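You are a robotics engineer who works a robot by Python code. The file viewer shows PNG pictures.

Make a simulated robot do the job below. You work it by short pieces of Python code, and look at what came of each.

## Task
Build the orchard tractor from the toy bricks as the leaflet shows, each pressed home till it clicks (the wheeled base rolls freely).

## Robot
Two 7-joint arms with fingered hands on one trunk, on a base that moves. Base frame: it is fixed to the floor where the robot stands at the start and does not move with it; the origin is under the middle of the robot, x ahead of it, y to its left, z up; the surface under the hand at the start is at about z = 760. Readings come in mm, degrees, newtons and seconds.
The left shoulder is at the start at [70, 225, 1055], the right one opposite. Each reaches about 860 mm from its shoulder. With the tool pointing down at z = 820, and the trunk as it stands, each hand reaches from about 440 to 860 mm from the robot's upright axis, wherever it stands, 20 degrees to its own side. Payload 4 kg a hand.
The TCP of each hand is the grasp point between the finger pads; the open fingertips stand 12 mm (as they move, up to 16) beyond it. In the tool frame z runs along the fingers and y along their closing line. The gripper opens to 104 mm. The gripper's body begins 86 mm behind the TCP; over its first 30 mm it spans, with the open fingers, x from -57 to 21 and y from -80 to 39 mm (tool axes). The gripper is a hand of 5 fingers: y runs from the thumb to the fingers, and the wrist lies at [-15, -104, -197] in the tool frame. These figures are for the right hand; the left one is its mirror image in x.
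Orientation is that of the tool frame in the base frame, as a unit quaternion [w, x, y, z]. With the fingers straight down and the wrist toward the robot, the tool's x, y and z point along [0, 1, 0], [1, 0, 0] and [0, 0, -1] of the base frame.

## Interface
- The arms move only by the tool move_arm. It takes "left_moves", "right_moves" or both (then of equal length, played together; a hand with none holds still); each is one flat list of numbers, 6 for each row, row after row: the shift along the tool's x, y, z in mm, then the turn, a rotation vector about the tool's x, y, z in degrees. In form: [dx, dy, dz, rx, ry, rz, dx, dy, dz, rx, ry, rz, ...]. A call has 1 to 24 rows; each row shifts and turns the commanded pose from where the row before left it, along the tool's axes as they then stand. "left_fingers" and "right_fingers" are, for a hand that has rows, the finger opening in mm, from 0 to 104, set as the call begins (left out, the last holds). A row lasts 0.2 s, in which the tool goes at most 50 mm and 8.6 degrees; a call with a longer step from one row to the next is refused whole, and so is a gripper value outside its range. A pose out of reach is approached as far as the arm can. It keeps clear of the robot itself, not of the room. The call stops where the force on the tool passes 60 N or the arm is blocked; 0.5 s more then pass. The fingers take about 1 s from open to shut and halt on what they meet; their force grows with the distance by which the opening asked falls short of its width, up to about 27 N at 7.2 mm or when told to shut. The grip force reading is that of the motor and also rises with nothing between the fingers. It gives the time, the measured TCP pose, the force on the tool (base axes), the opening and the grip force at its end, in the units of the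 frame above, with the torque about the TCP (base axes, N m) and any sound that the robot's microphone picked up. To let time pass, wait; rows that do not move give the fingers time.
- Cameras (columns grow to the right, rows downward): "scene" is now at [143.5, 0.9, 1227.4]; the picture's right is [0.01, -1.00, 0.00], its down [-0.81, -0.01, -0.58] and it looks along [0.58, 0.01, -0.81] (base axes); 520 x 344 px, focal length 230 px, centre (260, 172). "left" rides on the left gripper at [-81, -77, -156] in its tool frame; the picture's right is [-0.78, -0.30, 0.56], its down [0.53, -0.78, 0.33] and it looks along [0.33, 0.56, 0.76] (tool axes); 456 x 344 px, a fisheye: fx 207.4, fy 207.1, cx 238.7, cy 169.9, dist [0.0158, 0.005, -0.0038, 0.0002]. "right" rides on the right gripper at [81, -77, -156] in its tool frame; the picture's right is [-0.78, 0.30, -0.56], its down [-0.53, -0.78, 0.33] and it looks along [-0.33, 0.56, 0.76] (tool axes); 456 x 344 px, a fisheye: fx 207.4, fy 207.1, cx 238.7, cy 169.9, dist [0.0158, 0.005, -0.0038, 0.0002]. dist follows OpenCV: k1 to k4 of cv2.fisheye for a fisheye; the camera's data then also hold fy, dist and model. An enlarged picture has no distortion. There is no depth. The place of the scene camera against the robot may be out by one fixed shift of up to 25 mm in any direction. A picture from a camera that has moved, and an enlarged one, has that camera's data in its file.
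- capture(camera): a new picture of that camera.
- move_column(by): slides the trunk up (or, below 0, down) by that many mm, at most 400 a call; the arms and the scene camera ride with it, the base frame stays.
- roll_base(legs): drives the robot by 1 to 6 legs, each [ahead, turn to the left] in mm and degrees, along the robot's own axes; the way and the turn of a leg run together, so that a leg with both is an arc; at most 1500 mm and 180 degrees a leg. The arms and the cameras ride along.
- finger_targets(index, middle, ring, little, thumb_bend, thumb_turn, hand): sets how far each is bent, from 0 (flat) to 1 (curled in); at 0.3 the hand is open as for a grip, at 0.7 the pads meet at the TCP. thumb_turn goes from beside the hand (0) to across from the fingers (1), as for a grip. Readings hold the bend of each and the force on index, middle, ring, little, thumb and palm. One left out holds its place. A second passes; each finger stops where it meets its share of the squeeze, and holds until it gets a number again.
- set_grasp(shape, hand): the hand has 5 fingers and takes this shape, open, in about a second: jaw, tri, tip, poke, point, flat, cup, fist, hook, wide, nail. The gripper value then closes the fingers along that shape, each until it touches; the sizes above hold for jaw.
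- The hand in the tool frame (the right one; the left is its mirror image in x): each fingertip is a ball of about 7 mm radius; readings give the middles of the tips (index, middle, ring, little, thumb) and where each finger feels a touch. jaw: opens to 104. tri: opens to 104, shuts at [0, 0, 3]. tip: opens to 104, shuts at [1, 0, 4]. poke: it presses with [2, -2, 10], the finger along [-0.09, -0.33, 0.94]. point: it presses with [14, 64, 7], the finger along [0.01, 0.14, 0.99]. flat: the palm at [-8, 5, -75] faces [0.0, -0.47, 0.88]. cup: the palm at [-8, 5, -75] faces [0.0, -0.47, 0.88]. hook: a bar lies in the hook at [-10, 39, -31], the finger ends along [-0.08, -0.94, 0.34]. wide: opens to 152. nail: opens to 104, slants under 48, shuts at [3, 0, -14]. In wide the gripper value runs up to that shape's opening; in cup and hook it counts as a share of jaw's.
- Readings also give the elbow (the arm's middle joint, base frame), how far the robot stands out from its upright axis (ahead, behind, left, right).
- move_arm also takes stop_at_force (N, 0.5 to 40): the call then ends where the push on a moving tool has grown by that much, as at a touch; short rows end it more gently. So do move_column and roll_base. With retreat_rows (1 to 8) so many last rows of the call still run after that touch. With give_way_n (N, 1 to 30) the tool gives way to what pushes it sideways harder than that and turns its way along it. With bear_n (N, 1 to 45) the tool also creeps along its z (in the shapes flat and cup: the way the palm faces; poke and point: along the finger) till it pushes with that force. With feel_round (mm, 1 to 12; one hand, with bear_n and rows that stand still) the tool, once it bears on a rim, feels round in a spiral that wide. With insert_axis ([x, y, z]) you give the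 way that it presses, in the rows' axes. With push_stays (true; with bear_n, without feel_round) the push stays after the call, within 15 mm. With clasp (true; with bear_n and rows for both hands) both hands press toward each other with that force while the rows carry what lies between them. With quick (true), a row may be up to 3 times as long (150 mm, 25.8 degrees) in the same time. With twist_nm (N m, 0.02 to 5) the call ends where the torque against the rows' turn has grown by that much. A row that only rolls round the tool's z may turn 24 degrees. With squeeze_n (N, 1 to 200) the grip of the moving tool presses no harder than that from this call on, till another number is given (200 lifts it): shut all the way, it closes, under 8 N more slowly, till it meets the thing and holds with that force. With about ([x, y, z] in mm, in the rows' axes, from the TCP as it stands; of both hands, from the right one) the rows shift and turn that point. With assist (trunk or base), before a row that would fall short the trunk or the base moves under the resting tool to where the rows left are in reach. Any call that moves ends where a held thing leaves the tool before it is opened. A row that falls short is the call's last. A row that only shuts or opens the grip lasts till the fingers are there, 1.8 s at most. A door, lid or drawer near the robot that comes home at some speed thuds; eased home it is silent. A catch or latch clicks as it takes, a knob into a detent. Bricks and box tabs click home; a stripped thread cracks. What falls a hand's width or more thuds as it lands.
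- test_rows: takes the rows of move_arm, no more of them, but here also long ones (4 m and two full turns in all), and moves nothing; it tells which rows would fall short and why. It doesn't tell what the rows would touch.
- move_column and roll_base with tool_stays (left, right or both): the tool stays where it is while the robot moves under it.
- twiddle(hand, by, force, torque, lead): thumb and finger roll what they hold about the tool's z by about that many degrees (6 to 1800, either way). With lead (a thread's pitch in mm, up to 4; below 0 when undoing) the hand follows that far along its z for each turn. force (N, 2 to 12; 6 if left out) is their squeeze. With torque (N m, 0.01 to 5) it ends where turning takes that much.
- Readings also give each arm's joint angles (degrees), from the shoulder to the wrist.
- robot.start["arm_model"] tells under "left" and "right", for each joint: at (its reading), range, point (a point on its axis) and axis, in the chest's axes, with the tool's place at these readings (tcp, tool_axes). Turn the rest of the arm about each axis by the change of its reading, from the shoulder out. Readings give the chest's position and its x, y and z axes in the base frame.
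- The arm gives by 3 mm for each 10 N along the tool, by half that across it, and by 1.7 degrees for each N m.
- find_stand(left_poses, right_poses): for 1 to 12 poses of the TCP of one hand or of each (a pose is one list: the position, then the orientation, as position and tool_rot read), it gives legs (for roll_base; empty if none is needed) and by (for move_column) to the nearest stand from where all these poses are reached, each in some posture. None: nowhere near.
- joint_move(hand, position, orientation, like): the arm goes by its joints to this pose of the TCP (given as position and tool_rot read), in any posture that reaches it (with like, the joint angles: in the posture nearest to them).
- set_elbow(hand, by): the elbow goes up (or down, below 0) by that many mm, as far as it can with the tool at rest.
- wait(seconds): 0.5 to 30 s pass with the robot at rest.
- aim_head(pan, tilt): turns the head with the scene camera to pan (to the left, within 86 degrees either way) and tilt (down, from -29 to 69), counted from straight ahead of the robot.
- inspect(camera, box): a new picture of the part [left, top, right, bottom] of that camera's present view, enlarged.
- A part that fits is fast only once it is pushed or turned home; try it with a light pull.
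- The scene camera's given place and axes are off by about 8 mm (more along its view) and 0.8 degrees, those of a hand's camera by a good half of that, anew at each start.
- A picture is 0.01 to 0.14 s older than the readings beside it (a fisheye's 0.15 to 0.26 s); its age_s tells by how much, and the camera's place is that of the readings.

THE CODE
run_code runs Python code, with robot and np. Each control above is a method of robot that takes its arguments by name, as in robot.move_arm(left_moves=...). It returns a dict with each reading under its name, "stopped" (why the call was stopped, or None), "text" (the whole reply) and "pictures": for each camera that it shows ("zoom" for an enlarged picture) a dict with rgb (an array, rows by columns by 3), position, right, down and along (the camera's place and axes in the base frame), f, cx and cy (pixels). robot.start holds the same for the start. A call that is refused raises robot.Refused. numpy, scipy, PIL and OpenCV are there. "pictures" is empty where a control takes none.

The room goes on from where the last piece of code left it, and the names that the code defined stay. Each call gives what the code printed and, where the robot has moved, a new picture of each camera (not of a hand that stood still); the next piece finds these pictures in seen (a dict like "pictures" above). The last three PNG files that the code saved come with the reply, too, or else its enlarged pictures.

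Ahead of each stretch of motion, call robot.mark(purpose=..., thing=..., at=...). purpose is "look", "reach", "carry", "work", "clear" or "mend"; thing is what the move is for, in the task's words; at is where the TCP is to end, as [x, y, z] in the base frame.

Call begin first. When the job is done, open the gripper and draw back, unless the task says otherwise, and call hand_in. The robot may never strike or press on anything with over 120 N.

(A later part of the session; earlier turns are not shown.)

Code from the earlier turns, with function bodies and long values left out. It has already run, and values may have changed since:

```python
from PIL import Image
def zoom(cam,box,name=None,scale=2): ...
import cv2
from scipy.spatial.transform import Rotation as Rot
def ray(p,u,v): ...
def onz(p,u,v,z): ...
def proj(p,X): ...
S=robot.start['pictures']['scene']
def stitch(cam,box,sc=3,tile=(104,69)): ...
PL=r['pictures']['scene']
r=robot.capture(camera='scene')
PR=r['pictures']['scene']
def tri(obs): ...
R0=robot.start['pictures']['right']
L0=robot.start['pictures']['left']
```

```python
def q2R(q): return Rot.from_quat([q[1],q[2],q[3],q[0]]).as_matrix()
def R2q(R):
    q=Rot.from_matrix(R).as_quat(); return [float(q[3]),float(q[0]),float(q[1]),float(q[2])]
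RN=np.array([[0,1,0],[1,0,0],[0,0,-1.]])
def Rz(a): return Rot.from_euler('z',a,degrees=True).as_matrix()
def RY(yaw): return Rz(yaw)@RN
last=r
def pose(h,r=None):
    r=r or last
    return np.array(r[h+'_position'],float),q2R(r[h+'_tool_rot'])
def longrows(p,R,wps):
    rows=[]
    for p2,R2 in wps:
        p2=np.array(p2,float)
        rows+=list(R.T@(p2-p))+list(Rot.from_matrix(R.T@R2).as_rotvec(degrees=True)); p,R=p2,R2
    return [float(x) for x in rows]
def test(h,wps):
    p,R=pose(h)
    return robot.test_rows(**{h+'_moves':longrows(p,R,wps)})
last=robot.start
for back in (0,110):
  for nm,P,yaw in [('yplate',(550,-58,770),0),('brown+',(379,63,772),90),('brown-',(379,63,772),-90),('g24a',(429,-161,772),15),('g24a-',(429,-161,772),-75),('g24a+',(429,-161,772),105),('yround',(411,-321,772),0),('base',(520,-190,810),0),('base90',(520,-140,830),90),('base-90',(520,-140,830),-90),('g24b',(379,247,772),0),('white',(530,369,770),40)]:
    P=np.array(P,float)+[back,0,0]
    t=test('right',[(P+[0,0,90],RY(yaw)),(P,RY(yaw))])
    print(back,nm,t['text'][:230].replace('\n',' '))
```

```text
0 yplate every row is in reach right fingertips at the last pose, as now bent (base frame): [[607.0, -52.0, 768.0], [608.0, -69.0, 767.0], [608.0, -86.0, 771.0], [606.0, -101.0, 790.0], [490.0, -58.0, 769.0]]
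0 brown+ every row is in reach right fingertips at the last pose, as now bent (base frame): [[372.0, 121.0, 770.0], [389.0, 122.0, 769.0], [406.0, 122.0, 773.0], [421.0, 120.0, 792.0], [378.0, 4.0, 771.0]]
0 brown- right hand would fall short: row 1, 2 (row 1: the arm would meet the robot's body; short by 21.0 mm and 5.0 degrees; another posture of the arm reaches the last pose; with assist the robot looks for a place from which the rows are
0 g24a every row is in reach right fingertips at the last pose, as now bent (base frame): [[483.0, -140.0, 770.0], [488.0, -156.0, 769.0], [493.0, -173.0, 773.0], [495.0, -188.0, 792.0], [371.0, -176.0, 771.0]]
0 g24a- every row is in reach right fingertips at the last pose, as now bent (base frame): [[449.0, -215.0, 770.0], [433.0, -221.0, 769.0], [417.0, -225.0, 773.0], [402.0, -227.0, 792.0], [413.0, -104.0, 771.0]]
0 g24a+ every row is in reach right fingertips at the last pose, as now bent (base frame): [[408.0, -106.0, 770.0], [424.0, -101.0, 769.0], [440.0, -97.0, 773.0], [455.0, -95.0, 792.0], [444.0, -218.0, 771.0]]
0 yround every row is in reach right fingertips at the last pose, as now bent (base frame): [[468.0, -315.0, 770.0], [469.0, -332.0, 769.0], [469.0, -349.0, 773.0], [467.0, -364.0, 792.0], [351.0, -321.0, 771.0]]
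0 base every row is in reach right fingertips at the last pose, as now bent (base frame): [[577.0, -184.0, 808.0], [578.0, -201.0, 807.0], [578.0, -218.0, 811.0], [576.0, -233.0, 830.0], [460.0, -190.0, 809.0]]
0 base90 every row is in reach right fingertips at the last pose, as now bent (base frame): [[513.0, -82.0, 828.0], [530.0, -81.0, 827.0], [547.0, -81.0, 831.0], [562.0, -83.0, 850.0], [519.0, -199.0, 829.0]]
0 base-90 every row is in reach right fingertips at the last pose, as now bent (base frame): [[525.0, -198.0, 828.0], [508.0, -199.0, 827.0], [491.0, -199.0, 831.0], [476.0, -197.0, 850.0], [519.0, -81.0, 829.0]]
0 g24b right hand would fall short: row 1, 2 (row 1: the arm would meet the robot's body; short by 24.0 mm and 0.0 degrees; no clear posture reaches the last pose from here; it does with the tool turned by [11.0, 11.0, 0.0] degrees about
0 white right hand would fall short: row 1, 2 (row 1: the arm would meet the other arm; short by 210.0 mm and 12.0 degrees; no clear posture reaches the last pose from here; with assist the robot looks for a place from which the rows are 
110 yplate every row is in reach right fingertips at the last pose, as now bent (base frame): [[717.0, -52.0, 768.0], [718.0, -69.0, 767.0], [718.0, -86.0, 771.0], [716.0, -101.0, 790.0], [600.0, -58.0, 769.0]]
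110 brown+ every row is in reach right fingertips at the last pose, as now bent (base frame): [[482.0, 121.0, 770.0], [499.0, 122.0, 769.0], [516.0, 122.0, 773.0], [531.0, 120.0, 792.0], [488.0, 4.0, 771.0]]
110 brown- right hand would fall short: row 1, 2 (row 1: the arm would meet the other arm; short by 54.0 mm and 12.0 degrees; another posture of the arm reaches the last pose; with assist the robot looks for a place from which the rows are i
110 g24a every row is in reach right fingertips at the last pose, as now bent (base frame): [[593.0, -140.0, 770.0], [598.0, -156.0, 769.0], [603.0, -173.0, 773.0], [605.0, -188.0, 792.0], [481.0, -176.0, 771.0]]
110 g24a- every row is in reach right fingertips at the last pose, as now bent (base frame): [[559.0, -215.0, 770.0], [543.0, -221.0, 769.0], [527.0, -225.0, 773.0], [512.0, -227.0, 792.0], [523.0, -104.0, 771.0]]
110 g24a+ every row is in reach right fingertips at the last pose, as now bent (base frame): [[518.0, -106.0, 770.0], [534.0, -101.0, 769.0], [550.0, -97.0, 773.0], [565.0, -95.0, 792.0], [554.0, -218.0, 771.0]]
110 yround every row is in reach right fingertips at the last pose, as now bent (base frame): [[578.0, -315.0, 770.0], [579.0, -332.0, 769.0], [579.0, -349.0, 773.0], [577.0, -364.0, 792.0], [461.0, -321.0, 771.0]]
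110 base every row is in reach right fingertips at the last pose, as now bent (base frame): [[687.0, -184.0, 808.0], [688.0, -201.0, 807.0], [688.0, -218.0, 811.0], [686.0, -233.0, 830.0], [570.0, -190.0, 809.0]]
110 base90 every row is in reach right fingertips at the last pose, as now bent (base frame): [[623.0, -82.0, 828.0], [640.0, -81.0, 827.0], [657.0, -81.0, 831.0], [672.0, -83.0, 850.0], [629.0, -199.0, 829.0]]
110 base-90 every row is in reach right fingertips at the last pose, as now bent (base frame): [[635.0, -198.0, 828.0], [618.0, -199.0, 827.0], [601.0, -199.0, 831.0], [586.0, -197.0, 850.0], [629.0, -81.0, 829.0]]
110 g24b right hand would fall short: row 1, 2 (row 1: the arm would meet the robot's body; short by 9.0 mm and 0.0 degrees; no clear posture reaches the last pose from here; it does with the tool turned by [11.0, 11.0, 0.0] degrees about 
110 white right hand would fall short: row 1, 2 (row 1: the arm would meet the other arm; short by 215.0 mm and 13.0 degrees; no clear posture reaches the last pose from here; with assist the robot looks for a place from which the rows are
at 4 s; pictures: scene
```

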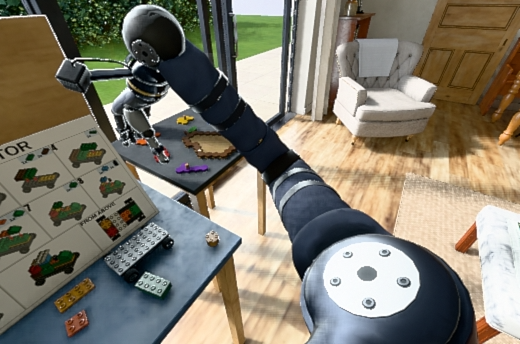

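```python
def test2(wl,wr):
    p,R=pose('left'); a=longrows(p,R,wl); p,R=pose('right'); b=longrows(p,R,wr)
    return robot.test_rows(left_moves=a,right_moves=b)
park=(np.array([450,-480,950.]),RY(0))
for back in (0,):
  for nm,P,yaw in [('g24b',(379,247,772),0),('g24b-90',(379,247,772),-90),('white',(530,369,770),-70),('white',(530,369,770),20),('base',(520,-220,810),0),('base',(520,-175,810),0),('base-90',(520,-175,860),-90),('base-90',(520,-220,820),-90),('base',(520,-175,860),0),('brown-90',(379,63,772),-90)]:
    P=np.array(P,float)+[back,0,0]
    t=test2([(np.array([500,200,950.]),RY(0)),(P+[0,0,90],RY(yaw)),(P,RY(yaw))],[park]*3)
    print(back,nm,yaw,t['text'][:330].replace('\n',' '))
print(robot.find_stand(right_poses=[[379,247,772]+R2q(RY(0)),[530,369,772]+R2q(RY(20)),[520,-190,830]+R2q(RY(0))]))
```

```text
0 g24b 0 left hand would fall short: row 2, 3 (row 2: joint 4 at its end (1 is at the shoulder); short by 39.0 mm and 0.0 degrees; the last pose is in reach with the trunk moved by 50.0 mm; with assist the robot looks for a place from which the rows are in reach) left fingertips at the last pose, as now bent (base frame): [[436.0, 241.0,
0 g24b-90 -90 every row is in reach left fingertips at the last pose, as now bent (base frame): [[372.0, 189.0, 770.0], [389.0, 188.0, 769.0], [406.0, 187.0, 773.0], [421.0, 190.0, 792.0], [378.0, 306.0, 770.0]] right fingertips at the last pose, as now bent (base frame): [[507.0, -474.0, 948.0], [508.0, -491.0, 947.0], [508.0, -508.0, 951.0]
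0 white -70 every row is in reach left fingertips at the last pose, as now bent (base frame): [[543.0, 312.0, 767.0], [560.0, 317.0, 766.0], [576.0, 322.0, 770.0], [589.0, 330.0, 789.0], [509.0, 424.0, 768.0]] right fingertips at the last pose, as now bent (base frame): [[507.0, -474.0, 948.0], [508.0, -491.0, 947.0], [508.0, -508.0, 951.0]
0 white 20 every row is in reach left fingertips at the last pose, as now bent (base frame): [[586.0, 383.0, 767.0], [581.0, 399.0, 766.0], [576.0, 416.0, 770.0], [568.0, 429.0, 789.0], [474.0, 349.0, 768.0]] right fingertips at the last pose, as now bent (base frame): [[507.0, -474.0, 948.0], [508.0, -491.0, 947.0], [508.0, -508.0, 951.0]
0 base 0 every row is in reach left fingertips at the last pose, as now bent (base frame): [[577.0, -226.0, 809.0], [578.0, -209.0, 808.0], [579.0, -192.0, 812.0], [576.0, -177.0, 831.0], [460.0, -220.0, 810.0]] right fingertips at the last pose, as now bent (base frame): [[507.0, -474.0, 948.0], [508.0, -491.0, 947.0], [508.0, -508.0, 9
0 base 0 every row is in reach left fingertips at the last pose, as now bent (base frame): [[577.0, -181.0, 809.0], [578.0, -164.0, 808.0], [579.0, -147.0, 811.0], [576.0, -132.0, 830.0], [460.0, -175.0, 810.0]] right fingertips at the last pose, as now bent (base frame): [[507.0, -474.0, 948.0], [508.0, -491.0, 947.0], [508.0, -508.0, 9
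0 base-90 -90 every row is in reach left fingertips at the last pose, as now bent (base frame): [[513.0, -233.0, 859.0], [530.0, -234.0, 858.0], [547.0, -235.0, 862.0], [562.0, -232.0, 881.0], [519.0, -116.0, 859.0]] right fingertips at the last pose, as now bent (base frame): [[507.0, -474.0, 948.0], [508.0, -491.0, 947.0], [508.0, -508.0, 9
0 base-90 -90 every row is in reach left fingertips at the last pose, as now bent (base frame): [[513.0, -278.0, 819.0], [530.0, -279.0, 818.0], [547.0, -280.0, 822.0], [562.0, -277.0, 841.0], [519.0, -161.0, 820.0]] right fingertips at the last pose, as now bent (base frame): [[507.0, -474.0, 948.0], [508.0, -491.0, 947.0], [508.0, -508.0, 9
0 base 0 every row is in reach left fingertips at the last pose, as now bent (base frame): [[577.0, -181.0, 859.0], [578.0, -164.0, 858.0], [579.0, -147.0, 861.0], [576.0, -132.0, 880.0], [460.0, -175.0, 860.0]] right fingertips at the last pose, as now bent (base frame): [[507.0, -474.0, 948.0], [508.0, -491.0, 947.0], [508.0, -508.0, 9
0 brown-90 -90 every row is in reach left fingertips at the last pose, as now bent (base frame): [[372.0, 5.0, 770.0], [389.0, 4.0, 769.0], [406.0, 3.0, 773.0], [421.0, 6.0, 792.0], [378.0, 122.0, 771.0]] right fingertips at the last pose, as now bent (base frame): [[507.0, -474.0, 948.0], [508.0, -491.0, 947.0], [508.0, -508.0, 951.0], [506.0
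{'stopped': None, 'text': 'legs: [[0.0, 63.4], [167.7, 0.0], [0.0, -63.4]]\nby: 0.0', 'legs': [[0.0, 63.4], [167.7, 0.0], [0.0, -63.4]], 'by': 0.0, 'pictures': {}}
at 4 s; pictures: scene
```

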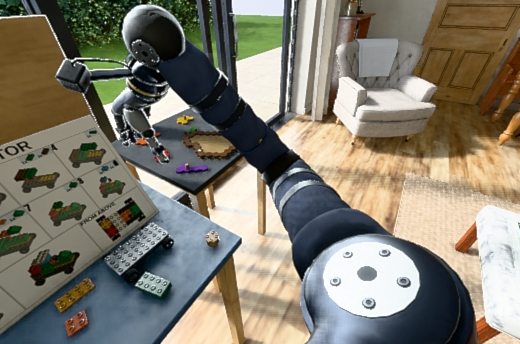

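```python
robot.mark(purpose='look',thing='wheeled base',at=[517.7,-304.6,1012.2])
last=robot.aim_head(pan=-5,tilt=54)
r=robot.capture(camera='scene'); S1=r['pictures']['scene']
SIZE={'scene':(520,344),'left':(456,344),'right':(456,344)}
def cap(cam): return robot.capture(camera=cam)['pictures'][cam]
def zoom_at(cam,X,half,full=None):
    full=full or cap(cam)
    X=np.array(X,float); u,v=proj(full,X)[0]
    d=np.linalg.norm(X-full['position'])
    if cam=='scene':
        dz=(X-full['position'])@full['along']; h=half*full['f']/dz
        hw=max(h,43.5);hh=hw*344/520
    else:
        hw=hh=max(half*full['f']/d,30)
    W,H=SIZE[cam]
    box=[max(0,round(u-hw)),max(0,round(v-hh)),min(W,round(u+hw)),min(H,round(v+hh))]
    p=zoom(cam,box); p['cam']=cam
    return p
def ortho(p,c,z,half=(80,80),s=6):
    # top view: up=+x, left=+y
    hx,hy=half
    xs=c[0]+hx-(np.arange(int(2*hx*s))+.5)/s; ys=c[1]+hy-(np.arange(int(2*hy*s))+.5)/s
    X,Y=np.meshgrid(xs,ys,indexing='ij')
    uv=proj(p,np.stack([X.ravel(),Y.ravel(),np.full(X.size,z)],1)).astype(np.float32)-0.5
    return cv2.remap(p['rgb'],uv[:,0].reshape(X.shape),uv[:,1].reshape(X.shape),cv2.INTER_CUBIC)
zb_s=zoom_at('scene',[520,-190,800],85,S1); zb_r=zoom_at('right',[520,-190,800],85)
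zy_s=zoom_at('scene',[520,-50,768],60,S1); zy_r=zoom_at('right',[540,-50,768],50); zy_l=zoom_at('left',[540,-50,768],50)
for p in (zb_s,zb_r,zy_s,zy_r,zy_l): print(p['rgb'].shape,{a:b for a,b in p.items() if a!='rgb'})
Image.fromarray(np.vstack([ortho(p,[520,-190],800,(55,90)) for p in (zb_s,zb_r)])).save('a1.png')
Image.fromarray(np.hstack([ortho(p,[540,-55],770,(45,45)) for p in (zy_s,zy_r,zy_l)])).save('a2.png')
Image.fromarray(S1['rgb']).resize((1040,688),Image.LANCZOS).save('a3.png')
```

```text
(344, 520, 3) {'position': array([ 143.9,   -8.4, 1228.2]), 'right': array([-0.09, -1.  ,  0.  ]), 'down': array([-0.81,  0.07, -0.59]), 'along': array([ 0.59, -0.05, -0.81]), 'f': 1374.9, 'cx': -95.6, 'cy': 324.4, 'age_s': 0.028, 'cam': 'scene'}
(456, 456, 3) {'position': array([ 440. , -223.7, 1167.9]), 'right': array([ 0.3 , -0.78,  0.56]), 'down': array([-0.78, -0.54, -0.33]), 'along': array([ 0.56, -0.33, -0.76]), 'f': 644.6, 'cx': 698.9, 'cy': 122.9, 'age_s': 0.23, 'cam': 'right'}
(344, 520, 3) {'position': array([ 143.9,   -8.4, 1228.2]), 'right': array([-0.09, -1.  ,  0.  ]), 'down': array([-0.81,  0.07, -0.59]), 'along': array([ 0.59, -0.05, -0.81]), 'f': 1374.9, 'cx': 239.1, 'cy': 252.7, 'age_s': 0.028, 'cam': 'scene'}
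(456, 456, 3) {'position': array([ 440. , -223.7, 1167.9]), 'right': array([ 0.3 , -0.78,  0.56]), 'down': array([-0.78, -0.54, -0.33]), 'along': array([ 0.56, -0.33, -0.76]), 'f': 685.8, 'cx': 1014.1, 'cy': 328.4, 'age_s': 0.23, 'cam': 'right'}
(456, 456, 3) {'position': array([ 436.1,   82.6, 1196.1]), 'right': array([-0.3 , -0.78, -0.56]), 'down': array([-0.78,  0.53, -0.33]), 'along': array([ 0.56,  0.33, -0.76]), 'f': 838.9, 'cx': -575.1, 'cy': 249.8, 'age_s': 0.233, 'cam': 'left'}
at 5 s; pictures: scene, a1.png, a2.png, a3.png
```

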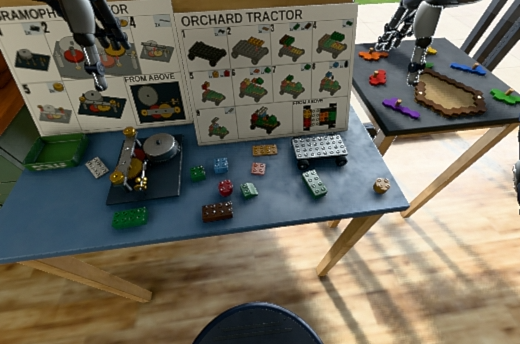

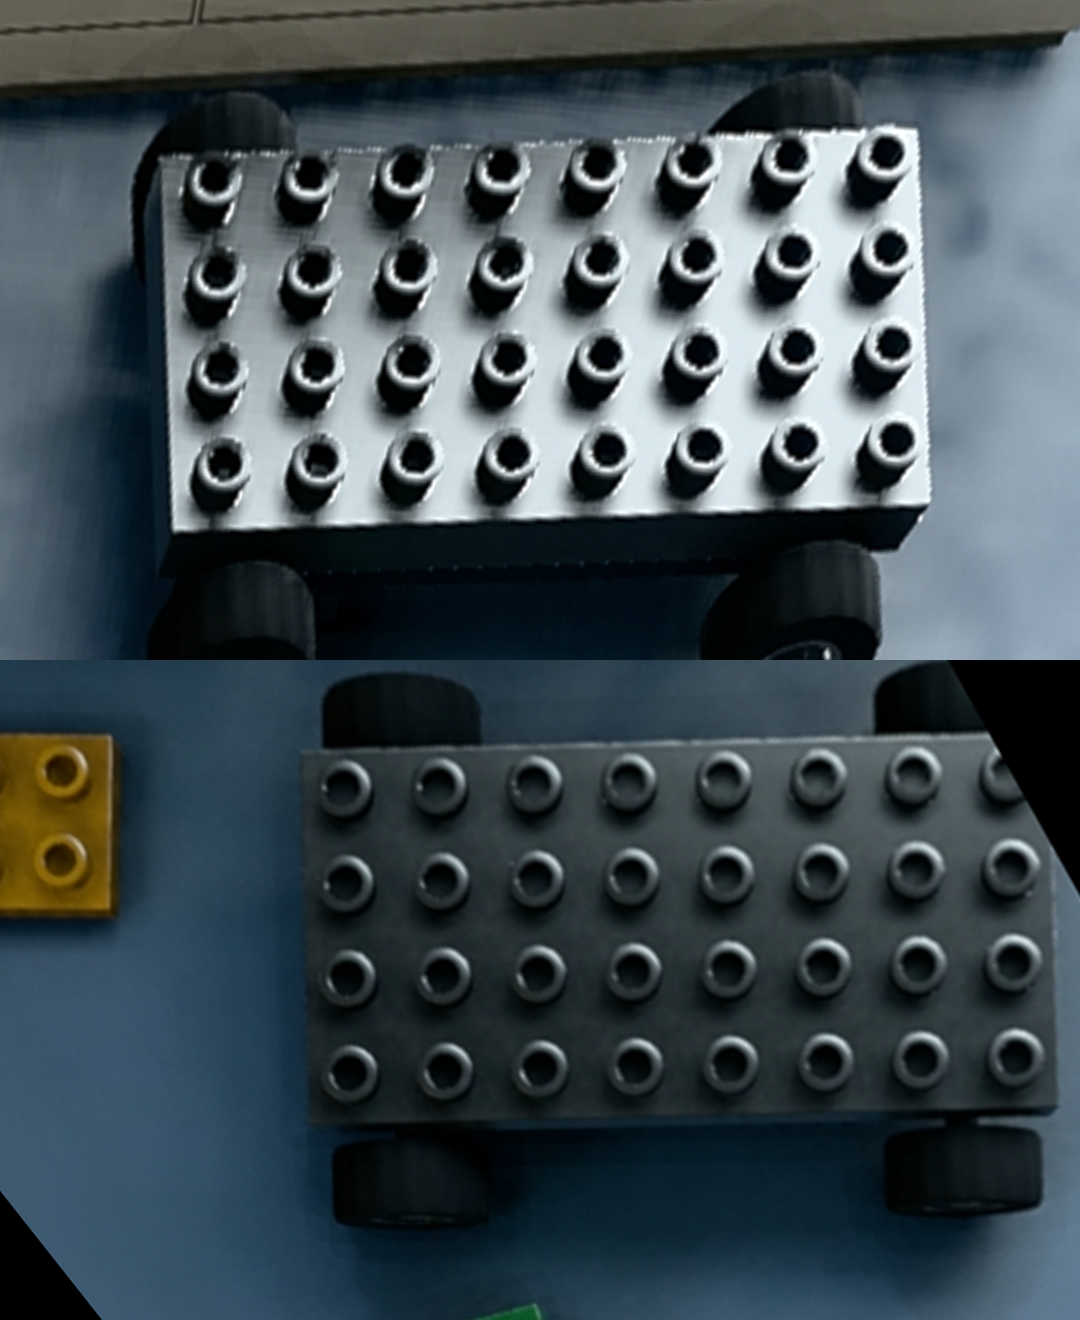

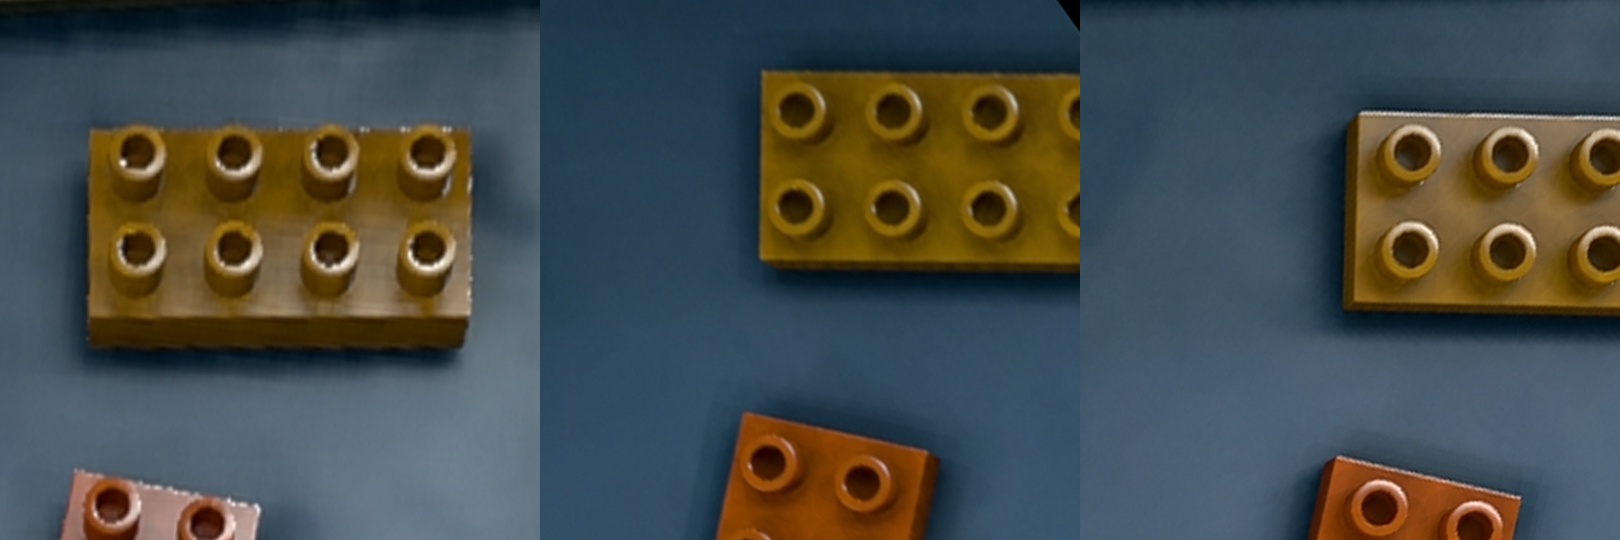

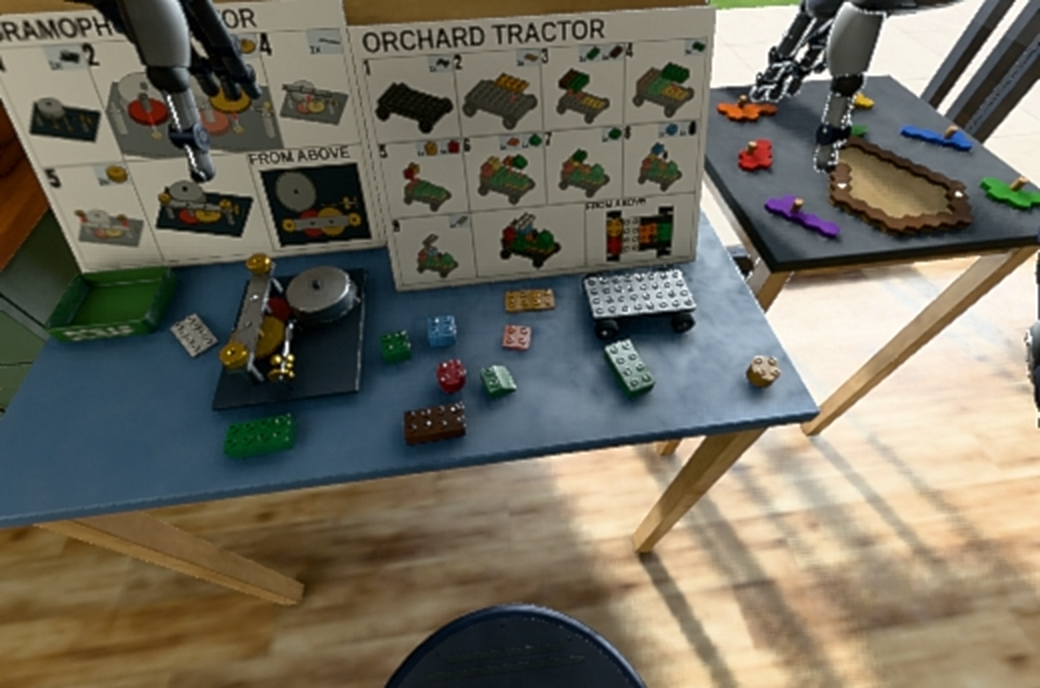

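```python
from scipy.optimize import least_squares
from scipy.ndimage import map_coordinates, gaussian_filter
def drawpts(img,uv,col=(255,0,0),sc=1,r=1):
    for u,v in uv:
        if np.isfinite(u) and abs(u)<1e4 and abs(v)<1e4: cv2.circle(img,(int(round(u*sc*16-8)),int(round(v*sc*16-8))),r*16,col,-1,cv2.LINE_AA,4)
def drawline(img,uv,col=(255,0,0),sc=1,closed=True,th=1):
    cv2.polylines(img,[np.round(np.clip(uv,-2000,4000)*sc*16-8).astype(np.int32)],closed,col,th,cv2.LINE_AA,4)
def up(p,sc=2): return np.ascontiguousarray(cv2.resize(p['rgb'],None,fx=sc,fy=sc,interpolation=cv2.INTER_CUBIC))
def ball(p,X,r=7):
    d=X-p['position'];d=d/np.linalg.norm(d);a=np.cross(d,[0.3,1,0.1]);a/=np.linalg.norm(a);b=np.cross(d,a)
    t=np.linspace(0,2*np.pi,40)[:,None]
    return proj(p,X+r*(np.cos(t)*a+np.sin(t)*b))
def tipsW(h,r=None):
    r=r or last; P,R=pose(h,r); return P+np.array(r[h+'_fingertips'])@R.T
ims=[]
for h in ('right','left'):
    T=tipsW(h); row=[]
    for k in (0,4):
        p=zoom_at(h,T[k],25); im=up(p,1.5)
        for X in T: drawline(im,ball(p,X),sc=1.5)
        row.append(cv2.resize(im,(600,600)))
    ims.append(np.hstack(row))
Image.fromarray(np.vstack(ims)).save('a1.png')
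for h in ('right','left'):
    p=cap(h);P,R=pose(h); print(h,R.T@(p['position']-P),[list(np.round(R.T@p[k],4)) for k in('right','down','along')])
```

```text
right [  80.9  -77.7 -155.7] [[np.float64(-0.776), np.float64(0.2966), np.float64(-0.5567)], [np.float64(-0.535), np.float64(-0.7771), np.float64(0.3316)], [np.float64(-0.3344), np.float64(0.5551), np.float64(0.7617)]]
left [ -80.46  -77.7  -156.03] [[np.float64(-0.7791), np.float64(-0.2951), np.float64(0.5532)], [np.float64(0.5324), np.float64(-0.7775), np.float64(0.3349)], [np.float64(0.3312), np.float64(0.5554), np.float64(0.7627)]]
at 5 s; pictures: a1.png
```

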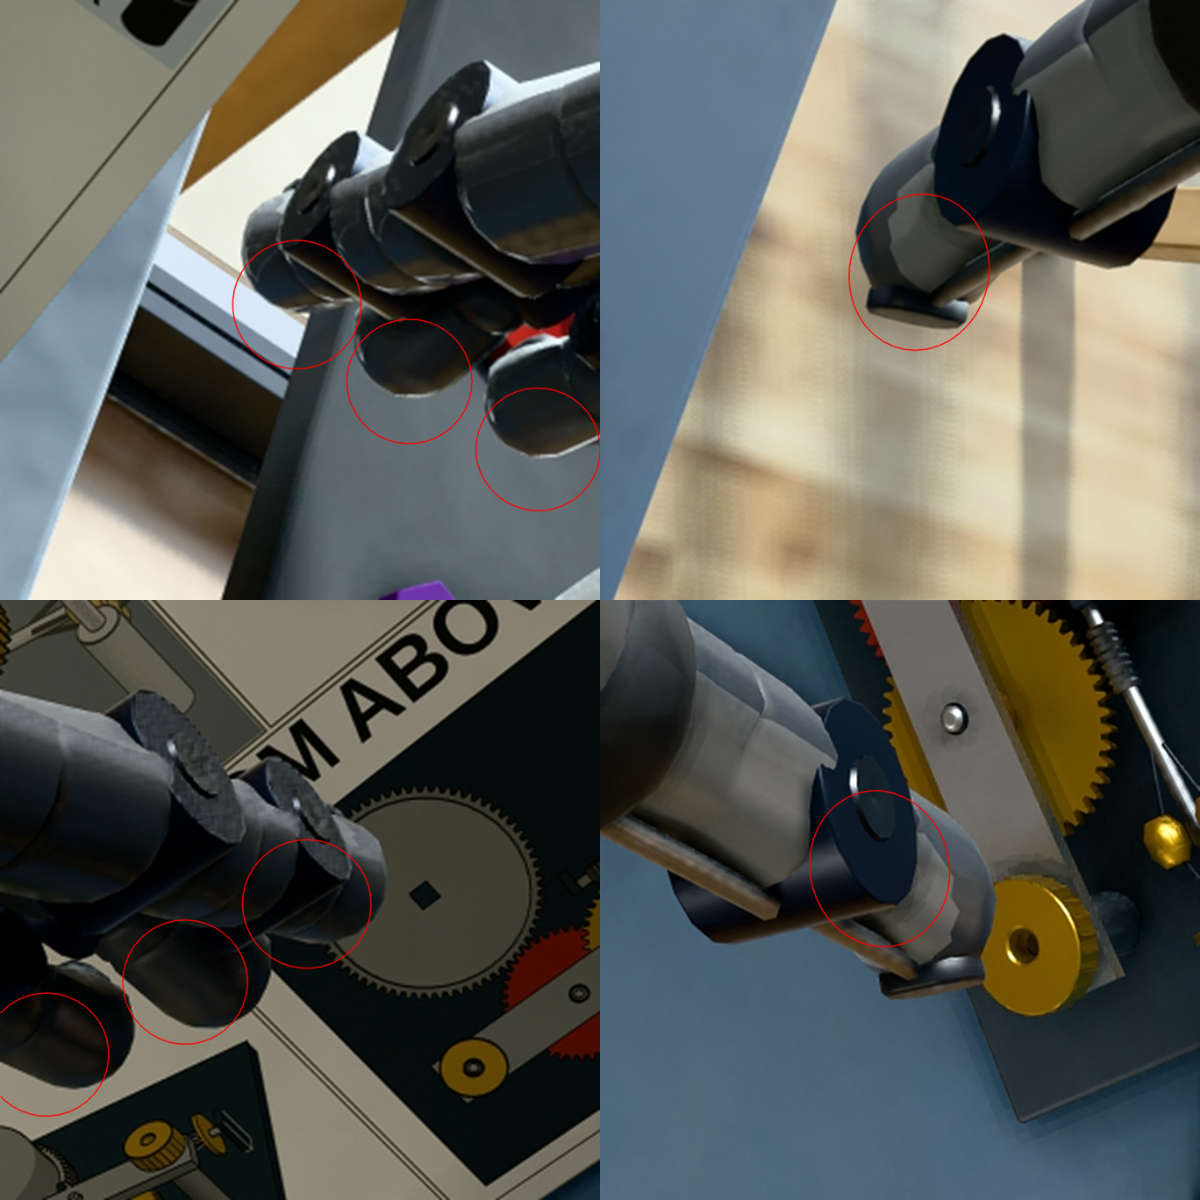

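```python
PITCH=16.0
def grid(nx,ny):  # nx along part x, ny along part y
    return np.array([[(i-(nx-1)/2),(j-(ny-1)/2)] for i in range(nx) for j in range(ny)])
def studsW(g,x,y,z,yaw):
    c,s=np.cos(np.radians(yaw)),np.sin(np.radians(yaw)); G=g*PITCH
    return np.stack([x+c*G[:,0]-s*G[:,1],y+s*G[:,0]+c*G[:,1],np.full(len(G),z)],1)
def ringmap(p,c,z,half,s=8,rin=2.85,rout=4.65,wout=0.6):
    o=ortho(p,c,z,half,s).astype(np.float32)
    g=np.log(o.mean(2)+12); g=gaussian_filter(g,s*0.22)
    gy,gx=np.gradient(g); m=np.hypot(gx,gy)*s; k=s/(m+0.12); gx*=k; gy*=k
    n=int(6*s); yy,xx=np.mgrid[-n:n+1,-n:n+1]/s; rr=np.hypot(xx,yy)+1e-6
    wi=np.exp(-((rr-rin)/0.3)**2/2); wi/=wi.sum(); wo=np.exp(-((rr-rout)/0.3)**2/2); wo/=wo.sum()
    f=lambda im,K: cv2.filter2D(im.astype(np.float32),-1,K.astype(np.float32))
    sc=f(gx,wi*xx/rr)+f(gy,wi*yy/rr)
    # outer ring: unsigned
    a=gx*gx-gy*gy;b=2*gx*gy
    sc2=f(a,wo*(xx*xx-yy*yy)/rr**2)+f(b,wo*2*xx*yy/rr**2)
    return sc+wout*sc2,o
def detect(p,g,x,y,z,yaw,search=6,dyaw=6,loc=1.0,thr=0.3,s=8):
    ext=np.abs(studsW(g,0,0,0,yaw))[:,:2].max(0)+search+9
    half=(float(np.ceil(ext[0])),float(np.ceil(ext[1])))
    sc,o=ringmap(p,[x,y],z,half,s)
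    topix=lambda W:np.stack([(x+half[0]-W[...,0])*s-.5,(y+half[1]-W[...,1])*s-.5],-1)
    best=(-9,)
    scs=cv2.dilate(sc,np.ones((5,5),np.uint8))
    d=np.arange(-search,search+.01,.4); DX,DY=np.meshgrid(d,d,indexing='ij')
    for a in np.arange(-dyaw,dyaw+.01,1.0):
        W=studsW(g,x,y,z,yaw+a)[:,:2]
        Q=topix(W[None,None]+np.stack([DX,DY],-1)[:,:,None])
        v=map_coordinates(scs,[Q[...,0],Q[...,1]],order=1).mean(-1)
        i=np.unravel_index(v.argmax(),v.shape)
        if v[i]>best[0]: best=(v[i],DX[i],DY[i],a)
    W=studsW(g,x+best[1],y+best[2],z,yaw+best[3]); out=[]
    for k,q in enumerate(topix(W)):
        n=int(loc*s); i0,j0=int(round(q[0])),int(round(q[1]))
        if i0-n<0 or j0-n<0: continue
        w=sc[i0-n:i0+n+1,j0-n:j0+n+1]
        if w.shape!=(2*n+1,2*n+1): continue
        i,j=np.unravel_index(w.argmax(),w.shape)
        if w[i,j]<thr or i in(0,2*n) or j in(0,2*n): continue
        di=.5*(w[i-1,j]-w[i+1,j])/(w[i-1,j]-2*w[i,j]+w[i+1,j]); dj=.5*(w[i,j-1]-w[i,j+1])/(w[i,j-1]-2*w[i,j]+w[i,j+1])
        X=np.array([x+half[0]-(i0-n+i+di+.5)/s,y+half[1]-(j0-n+j+dj+.5)/s,z])
        uv=proj(p,X)[0]
        if 4<uv[0]<p['rgb'].shape[1]-4 and 4<uv[1]<p['rgb'].shape[0]-4: out.append((k,uv[0],uv[1],w[i,j]))
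    return np.array(out).reshape(-1,4),(x+best[1],y+best[2],z,yaw+best[3])
def fitpose(p,g,det,init,freez=True):
    k=det[:,0].astype(int)
    sc=np.linalg.norm(np.array(init[:3])-p['position'])/p['f']
    def res(v):
        z=v[3] if freez else init[2]
        return ((proj(p,studsW(g[k],v[0],v[1],z,v[2]))-det[:,1:3])*sc).ravel()
    v0=[init[0],init[1],init[3]]+([init[2]] if freez else [])
    o=least_squares(res,v0,loss='soft_l1',f_scale=0.1); v=o.x
    return np.array([v[0],v[1],v[3] if freez else init[2],v[2]]),float(np.sqrt((o.fun**2).mean()))
def overlay(p,g,pose_,det=None,sc=2,im=None,col=(255,0,0)):
    im=up(p,sc) if im is None else im; t=np.linspace(0,2*np.pi,30)
    for X in studsW(g,*pose_):
        drawline(im,proj(p,X+4.65*np.stack([np.cos(t),np.sin(t),0*t],1)),col,sc)
    if det is not None: drawpts(im,det[:,1:3],(0,255,255),sc,2)
    return im
G={'base':grid(4,8),'yplate':grid(2,4),'white':grid(2,4),'brown':grid(2,4),'g24a':grid(2,4),'g24b':grid(2,4),'orange':grid(2,2),'blue':grid(2,2),'g22':grid(2,2),'red':grid(2,2),'yround':grid(2,2),'slope':grid(2,1)}
def measure(p,name,init,search=6,dyaw=6,freez=False,g=None,thr=0.3):
    g=G[name] if g is None else g
    det,b=detect(p,g,*init,search=search,dyaw=dyaw,thr=thr)
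    if len(det)<2: return None,det,9
    v,e=fitpose(p,g,det,b,freez)
    det,b=detect(p,g,*v,search=0.4,dyaw=0,thr=thr)
    if len(det)<2: return None,det,9
    v,e=fitpose(p,g,det,v,freez)
    return v,det,e
zb_r=zoom_at('right',[520,-215,800],80)
ims=[]
for p,nm,init in [(zb_s,'base',(521,-191,798,2)),(zb_r,'base',(521,-214,798,2)),(zy_s,'yplate',(551,-57,773,0)),(zy_r,'yplate',(558,-80,773,0)),(zy_l,'yplate',(551,-89,773,0))]:
    v,det,e=measure(p,nm,init,freez=True); print(p['cam'],nm,v,len(det),round(e,3),det[:,3].mean())
    ims.append(cv2.resize(overlay(p,G[nm],v,det,1.5),(680,int(680*p['rgb'].shape[0]/p['rgb'].shape[1]))))
Image.fromarray(np.hstack([np.vstack([ims[0],ims[1]]),np.vstack([ims[2],ims[3]])])).save('a1.png')
```

```text
scene base [ 524.1  -192.93  799.52    1.99] 32 0.089 1.0572278797626495
right base [ 516.   -213.78  797.4     1.37] 24 0.032 1.168678805232048
scene yplate [548.9  -56.94 773.13   0.09] 8 0.041 1.0761630982160568
right yplate [557.82 -77.59 771.68  -0.63] 8 0.02 1.1299485713243484
left yplate [549.27 -87.12 776.33  -1.26] 8 0.056 1.1200571209192276
at 5 s; pictures: a1.png
```

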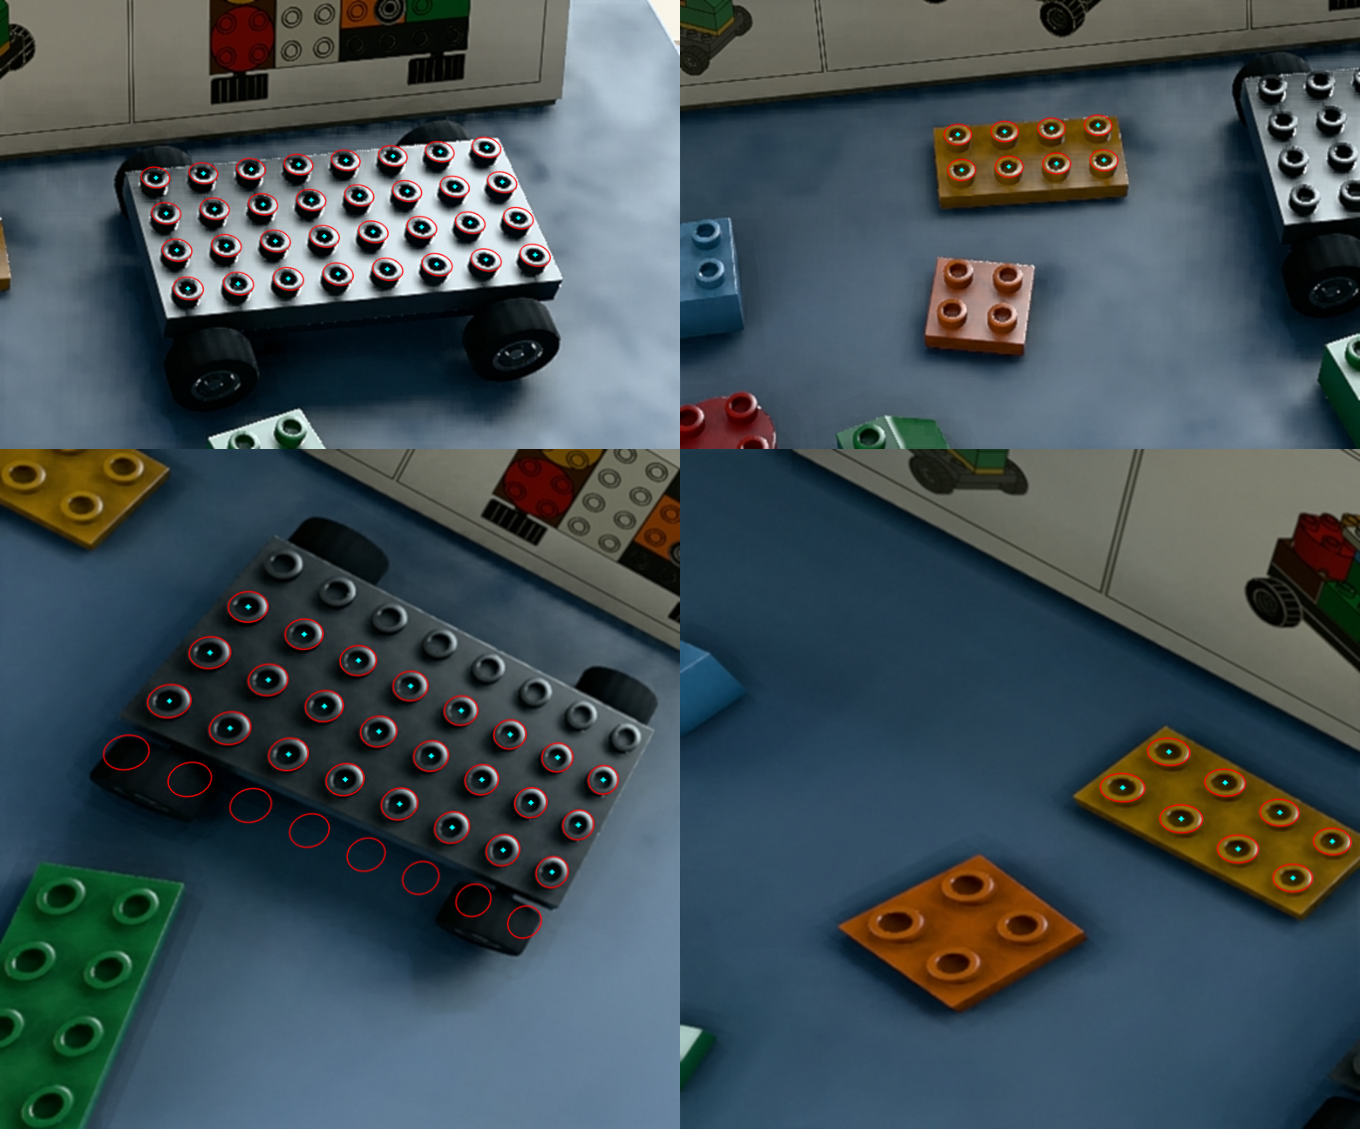

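```python
init={'base':(524,-193,799,2),'yplate':(549,-57,773,0),'orange':(490,-36,773,-11),'blue':(503,56,786,0),'g22':(482,112,786,10),'red':(436,45,786,8),'slope':(424,1,786,10),'brown':(378,63,786,3),'g24a':(428,-161,786,-75),'g24b':(377,246,786,5),'yround':(410,-320,786,-20),'white':(527,365,773,-65)}
OBS=[]
ims=[];est={}
for nm,i in init.items():
    p=zoom_at('scene',i[:3],70 if nm=='base' else 45,S1)
    v,det,e=measure(p,nm,i,search=5,dyaw=16,freez=False)
    print(nm,v,len(det),round(e,3)); est[nm]=v
    OBS.append(dict(cam='scene',p=p,name=nm,det=det,view='S1'))
    ims.append(overlay(p,G[nm],v if v is not None else i,det,1))
ims=[cv2.resize(i,(520,344)) for i in ims]
Image.fromarray(np.vstack([np.hstack(ims[k:k+3]) for k in range(0,12,3)])).save('a1.png')
```

```text
base [ 524.55 -193.17  799.      1.99] 32 0.101
yplate [549.01 -56.95 773.     0.05] 8 0.059
orange [489.13 -34.92 773.   -11.53] 4 0.025
blue [502.77  57.77 786.     4.29] 4 0.036
g22 [482.53 113.45 786.    13.57] 4 0.036
red [434.41  45.79 786.    11.73] 4 0.041
slope [421.67  -0.13 786.    19.2 ] 2 0.025
brown [375.61  63.79 786.     5.11] 8 0.041
g24a [ 426.87 -161.58  786.    -74.13] 8 0.026
g24b [376.68 248.58 786.     5.62] 8 0.056
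yround [ 408.83 -317.69  786.     -9.56] 4 0.041
white [527.56 368.43 773.   -48.47] 8 0.121
at 5 s; pictures: a1.png
```

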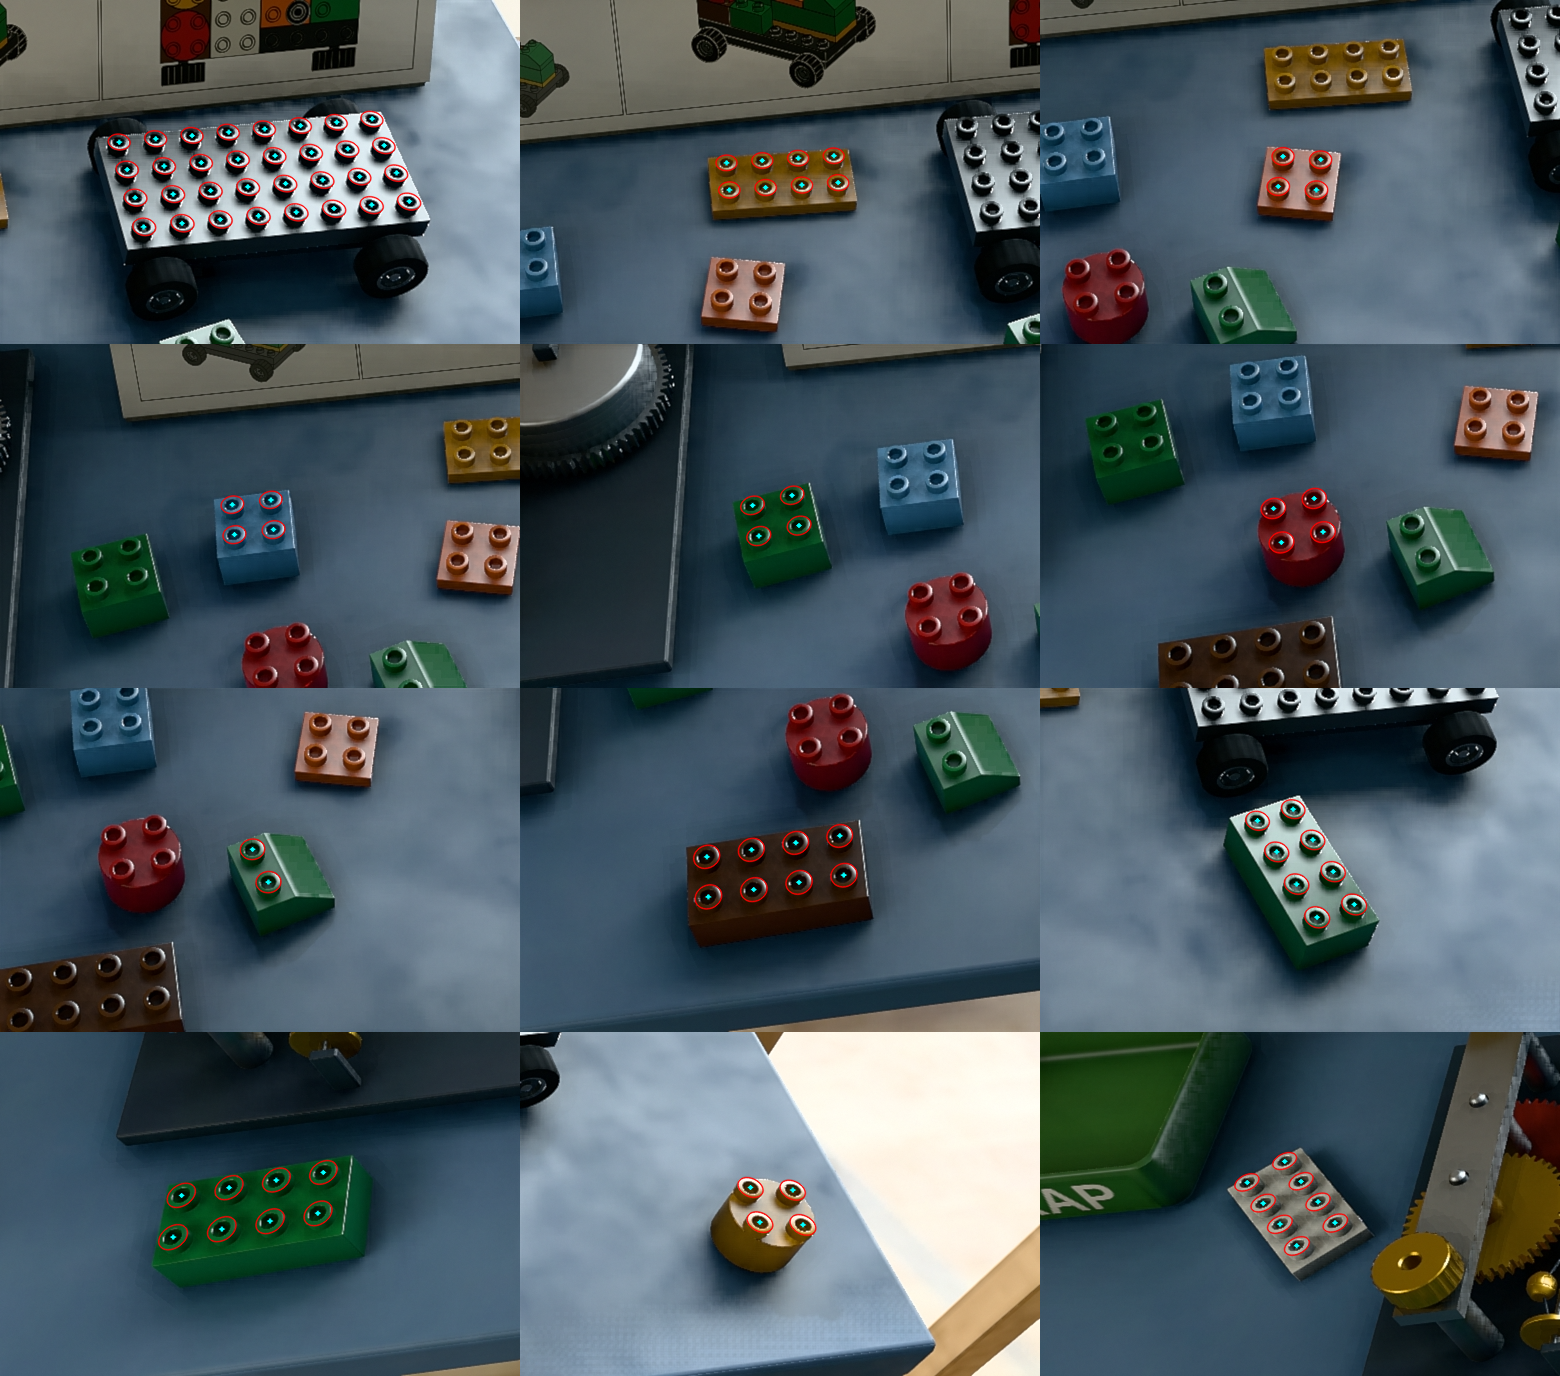

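```python
Rf=cap('right');Lf=cap('left')
off={'right':np.array([8.5,-20.7,-1.5,-0.7]),'left':np.array([0,-30,3,-1.3])}
for cam,full,names in [('right',Rf,['base','yplate','orange','blue','red','slope','g24a','yround']),('left',Lf,['yplate','orange','blue','g22','red','slope','brown','g24b'])]:
    for nm in names:
        i=est[nm]+off[cam]
        p=zoom_at(cam,i[:3],75 if nm=='base' else 45,full)
        v,det,e=measure(p,nm,i,search=6,dyaw=3,freez=False)
        print(cam,nm,v-est[nm],len(det),round(e,3))
        if len(det)==len(G[nm]): OBS.append(dict(cam=cam,p=p,name=nm,det=det,view=cam+'0'))
# calibration: correction in camera frame (t mm, rotvec deg)
CAL={c:np.zeros(6) for c in ('scene','left','right')}
def corr(p,c=None):
    c=CAL[p['cam']] if c is None else c
    A=np.stack([p['right'],p['down'],p['along']],1); U,_,Vt=np.linalg.svd(A); A=U@Vt
    B=A@Rot.from_rotvec(c[3:],degrees=True).as_matrix()
    q=dict(p); q['position']=p['position']+A@c[:3]; q['right'],q['down'],q['along']=B.T; q['raw']=p
    return q
HGT={'yplate':0,'orange':0,'white':0}
def zclass(nm):
    b=nm.split('@')[0]
    return 'base' if b=='base' else ('plate' if b in HGT else 'brick')
OBJ={k:v.copy() for k,v in est.items()}; ZC={'base':798.,'plate':772.,'brick':785.}
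def bundle(obs,fitpitch=True,verbose=True,extra=None):
    global PITCH
    names=sorted({o['name'] for o in obs}); views=sorted({o['view'] for o in obs}); cams=['scene','left','right']
    x0=np.concatenate([CAL[c] for c in cams]+[[ZC['base'],ZC['plate'],ZC['brick'],PITCH]]+[OBJ[n][[0,1,3]] for n in names]+[np.zeros(6*len(views))])
    zi={'base':18,'plate':19,'brick':20}; nv=22+3*len(names)
    def res(x):
        global PITCH
        PITCH=x[21]; out=[]
        for o in obs:
            ci=cams.index(o['cam']); k=names.index(o['name']); vi=views.index(o['view'])
            q=corr(o['p'],x[6*ci:6*ci+6]+x[nv+6*vi:nv+6*vi+6]); a=x[22+3*k:25+3*k]; z=x[zi[zclass(o['name'])]]
            W=studsW(G[o['name'].split('@')[0]][o['det'][:,0].astype(int)],a[0],a[1],z,a[2])
            sc=np.linalg.norm(W[0]-q['position'])/q['f']
            w=1/(0.25 if o['cam']=='scene' else 0.1)/np.sqrt(max(1,len(W)/6))
            out.append(((proj(q,W)-o['det'][:,1:3])*sc*w).ravel())
        out.append(x[0:3]/18);out.append(x[3:6]/0.6)
        for c in (6,12): out.append(x[c:c+3]/3);out.append(x[c+3:c+6]/0.35)
        out.append([(x[21]-16)/(0.15 if fitpitch else 0.001),(x[20]-x[19]-12.8)/0.3])
        V=x[nv:].reshape(-1,6); out.append((V[:,:3]/0.3).ravel()); out.append((V[:,3:]/0.05).ravel())
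        if extra: out.append(extra(x))
        return np.concatenate(out)
    o=least_squares(res,x0,loss='soft_l1',f_scale=2,x_scale='jac'); x=o.x; PITCH=x[21]
    sd=np.sqrt(np.diag(np.linalg.pinv(o.jac.T@o.jac)))
    for i,c in enumerate(cams): CAL[c]=x[6*i:6*i+6]
    for k in zi: ZC[k]=x[zi[k]]
    for k,n in enumerate(names): OBJ[n]=np.array([x[22+3*k],x[23+3*k],ZC[zclass(n)],x[24+3*k]])
    if verbose:
        print('cost',o.cost,len(o.fun),'pitch',PITCH,sd[21],ZC,sd[18:21])
        for i,c in enumerate(cams): print(c,CAL[c],sd[6*i:6*i+6])
        for k,n in enumerate(names): print(n,OBJ[n],sd[22+3*k:25+3*k])
        for i,v in enumerate(views): print(v,x[nv+6*i:nv+6*i+6])
bundle(OBS)
```

```text
right base [  7.4  -20.15  -1.5   -0.59] 32 0.072
right yplate [  8.86 -20.47  -1.5   -0.7 ] 8 0.023
right orange [  9.03 -19.97  -1.5   -0.53] 4 0.018
right blue [ 10.35 -20.32  -1.5   -0.58] 4 0.218
right red [ 10.07 -19.88  -1.5   -0.81] 4 0.393
right slope [  9.61 -19.86  -1.5   -1.82] 2 0.692
right g24a [  7.66 -19.14  -1.5   -0.63] 8 0.039
right yround [  5.95 -18.01  -1.5   -0.67] 4 0.021
left yplate [  0.34 -30.26   3.    -1.35] 8 0.061
left orange [  0.84 -29.05   3.    -1.36] 4 0.048
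left blue [  3.08 -29.18   3.    -1.17] 4 0.054
left g22 [  4.31 -28.95   3.    -1.31] 4 0.046
left red [  2.81 -27.81   3.    -1.24] 4 0.056
left slope [  1.75 -27.59   3.    -1.18] 2 0.082
left brown [  3.49 -26.76   3.    -1.34] 8 0.116
left g24b [  7.84 -27.74   3.    -1.22] 8 0.204
cost 95.33003453024449 442 pitch 15.82689018367236 0.13796917590792365 {'base': np.float64(802.5927335002115), 'plate': np.float64(777.4311036451296), 'brick': np.float64(789.9115165730735)} [4.24 4.42 4.34]
scene [20.65 -6.23  7.48  0.18  0.12  0.63] [2.64 3.03 3.01 0.08 0.16 0.2 ]
left [-1.18 -1.66  3.6  -0.53 -0.47 -0.15] [2.53 2.4  2.61 0.16 0.13 0.19]
right [ 0.09  2.91 -3.03 -0.06  0.01  0.07] [2.41 2.59 2.6  0.15 0.11 0.19]
base [ 527.   -214.12  802.59    1.31] [2.65 2.64 0.24]
blue [508.72  34.09 789.91   3.67] [2.56 2.45 0.27]
brown [382.8   41.15 789.91   4.39] [2.51 2.47 0.25]
g22 [489.38  89.37 789.91  12.81] [2.57 2.66 0.3 ]
g24a [ 430.61 -181.72  789.91  -74.85] [2.48 2.48 0.25]
g24b [386.17 224.27 789.91   5.01] [2.74 3.42 0.25]
orange [493.71 -57.45 777.43 -12.22] [2.5  2.29 0.26]
red [440.76  22.81 789.91  10.95] [2.47 2.4  0.26]
slope [427.58 -22.64 789.91  17.59] [2.44 2.3  0.32]
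white [537.36 342.02 777.43 -49.01] [3.12 4.27 0.34]
yplate [552.7  -79.81 777.43  -0.75] [2.66 2.33 0.25]
yround [ 410.83 -335.06  789.91  -10.31] [2.69 3.26 0.29]
S1 [ 0. -0.  0.  0.  0.  0.]
left0 [-0.01 -0.02  0.03 -0.01 -0.01 -0.  ]
right0 [ 0.    0.03 -0.03 -0.    0.    0.  ]
at 5 s; pictures: 154_zoom.png, 155_zoom.png, 156_zoom.png
```

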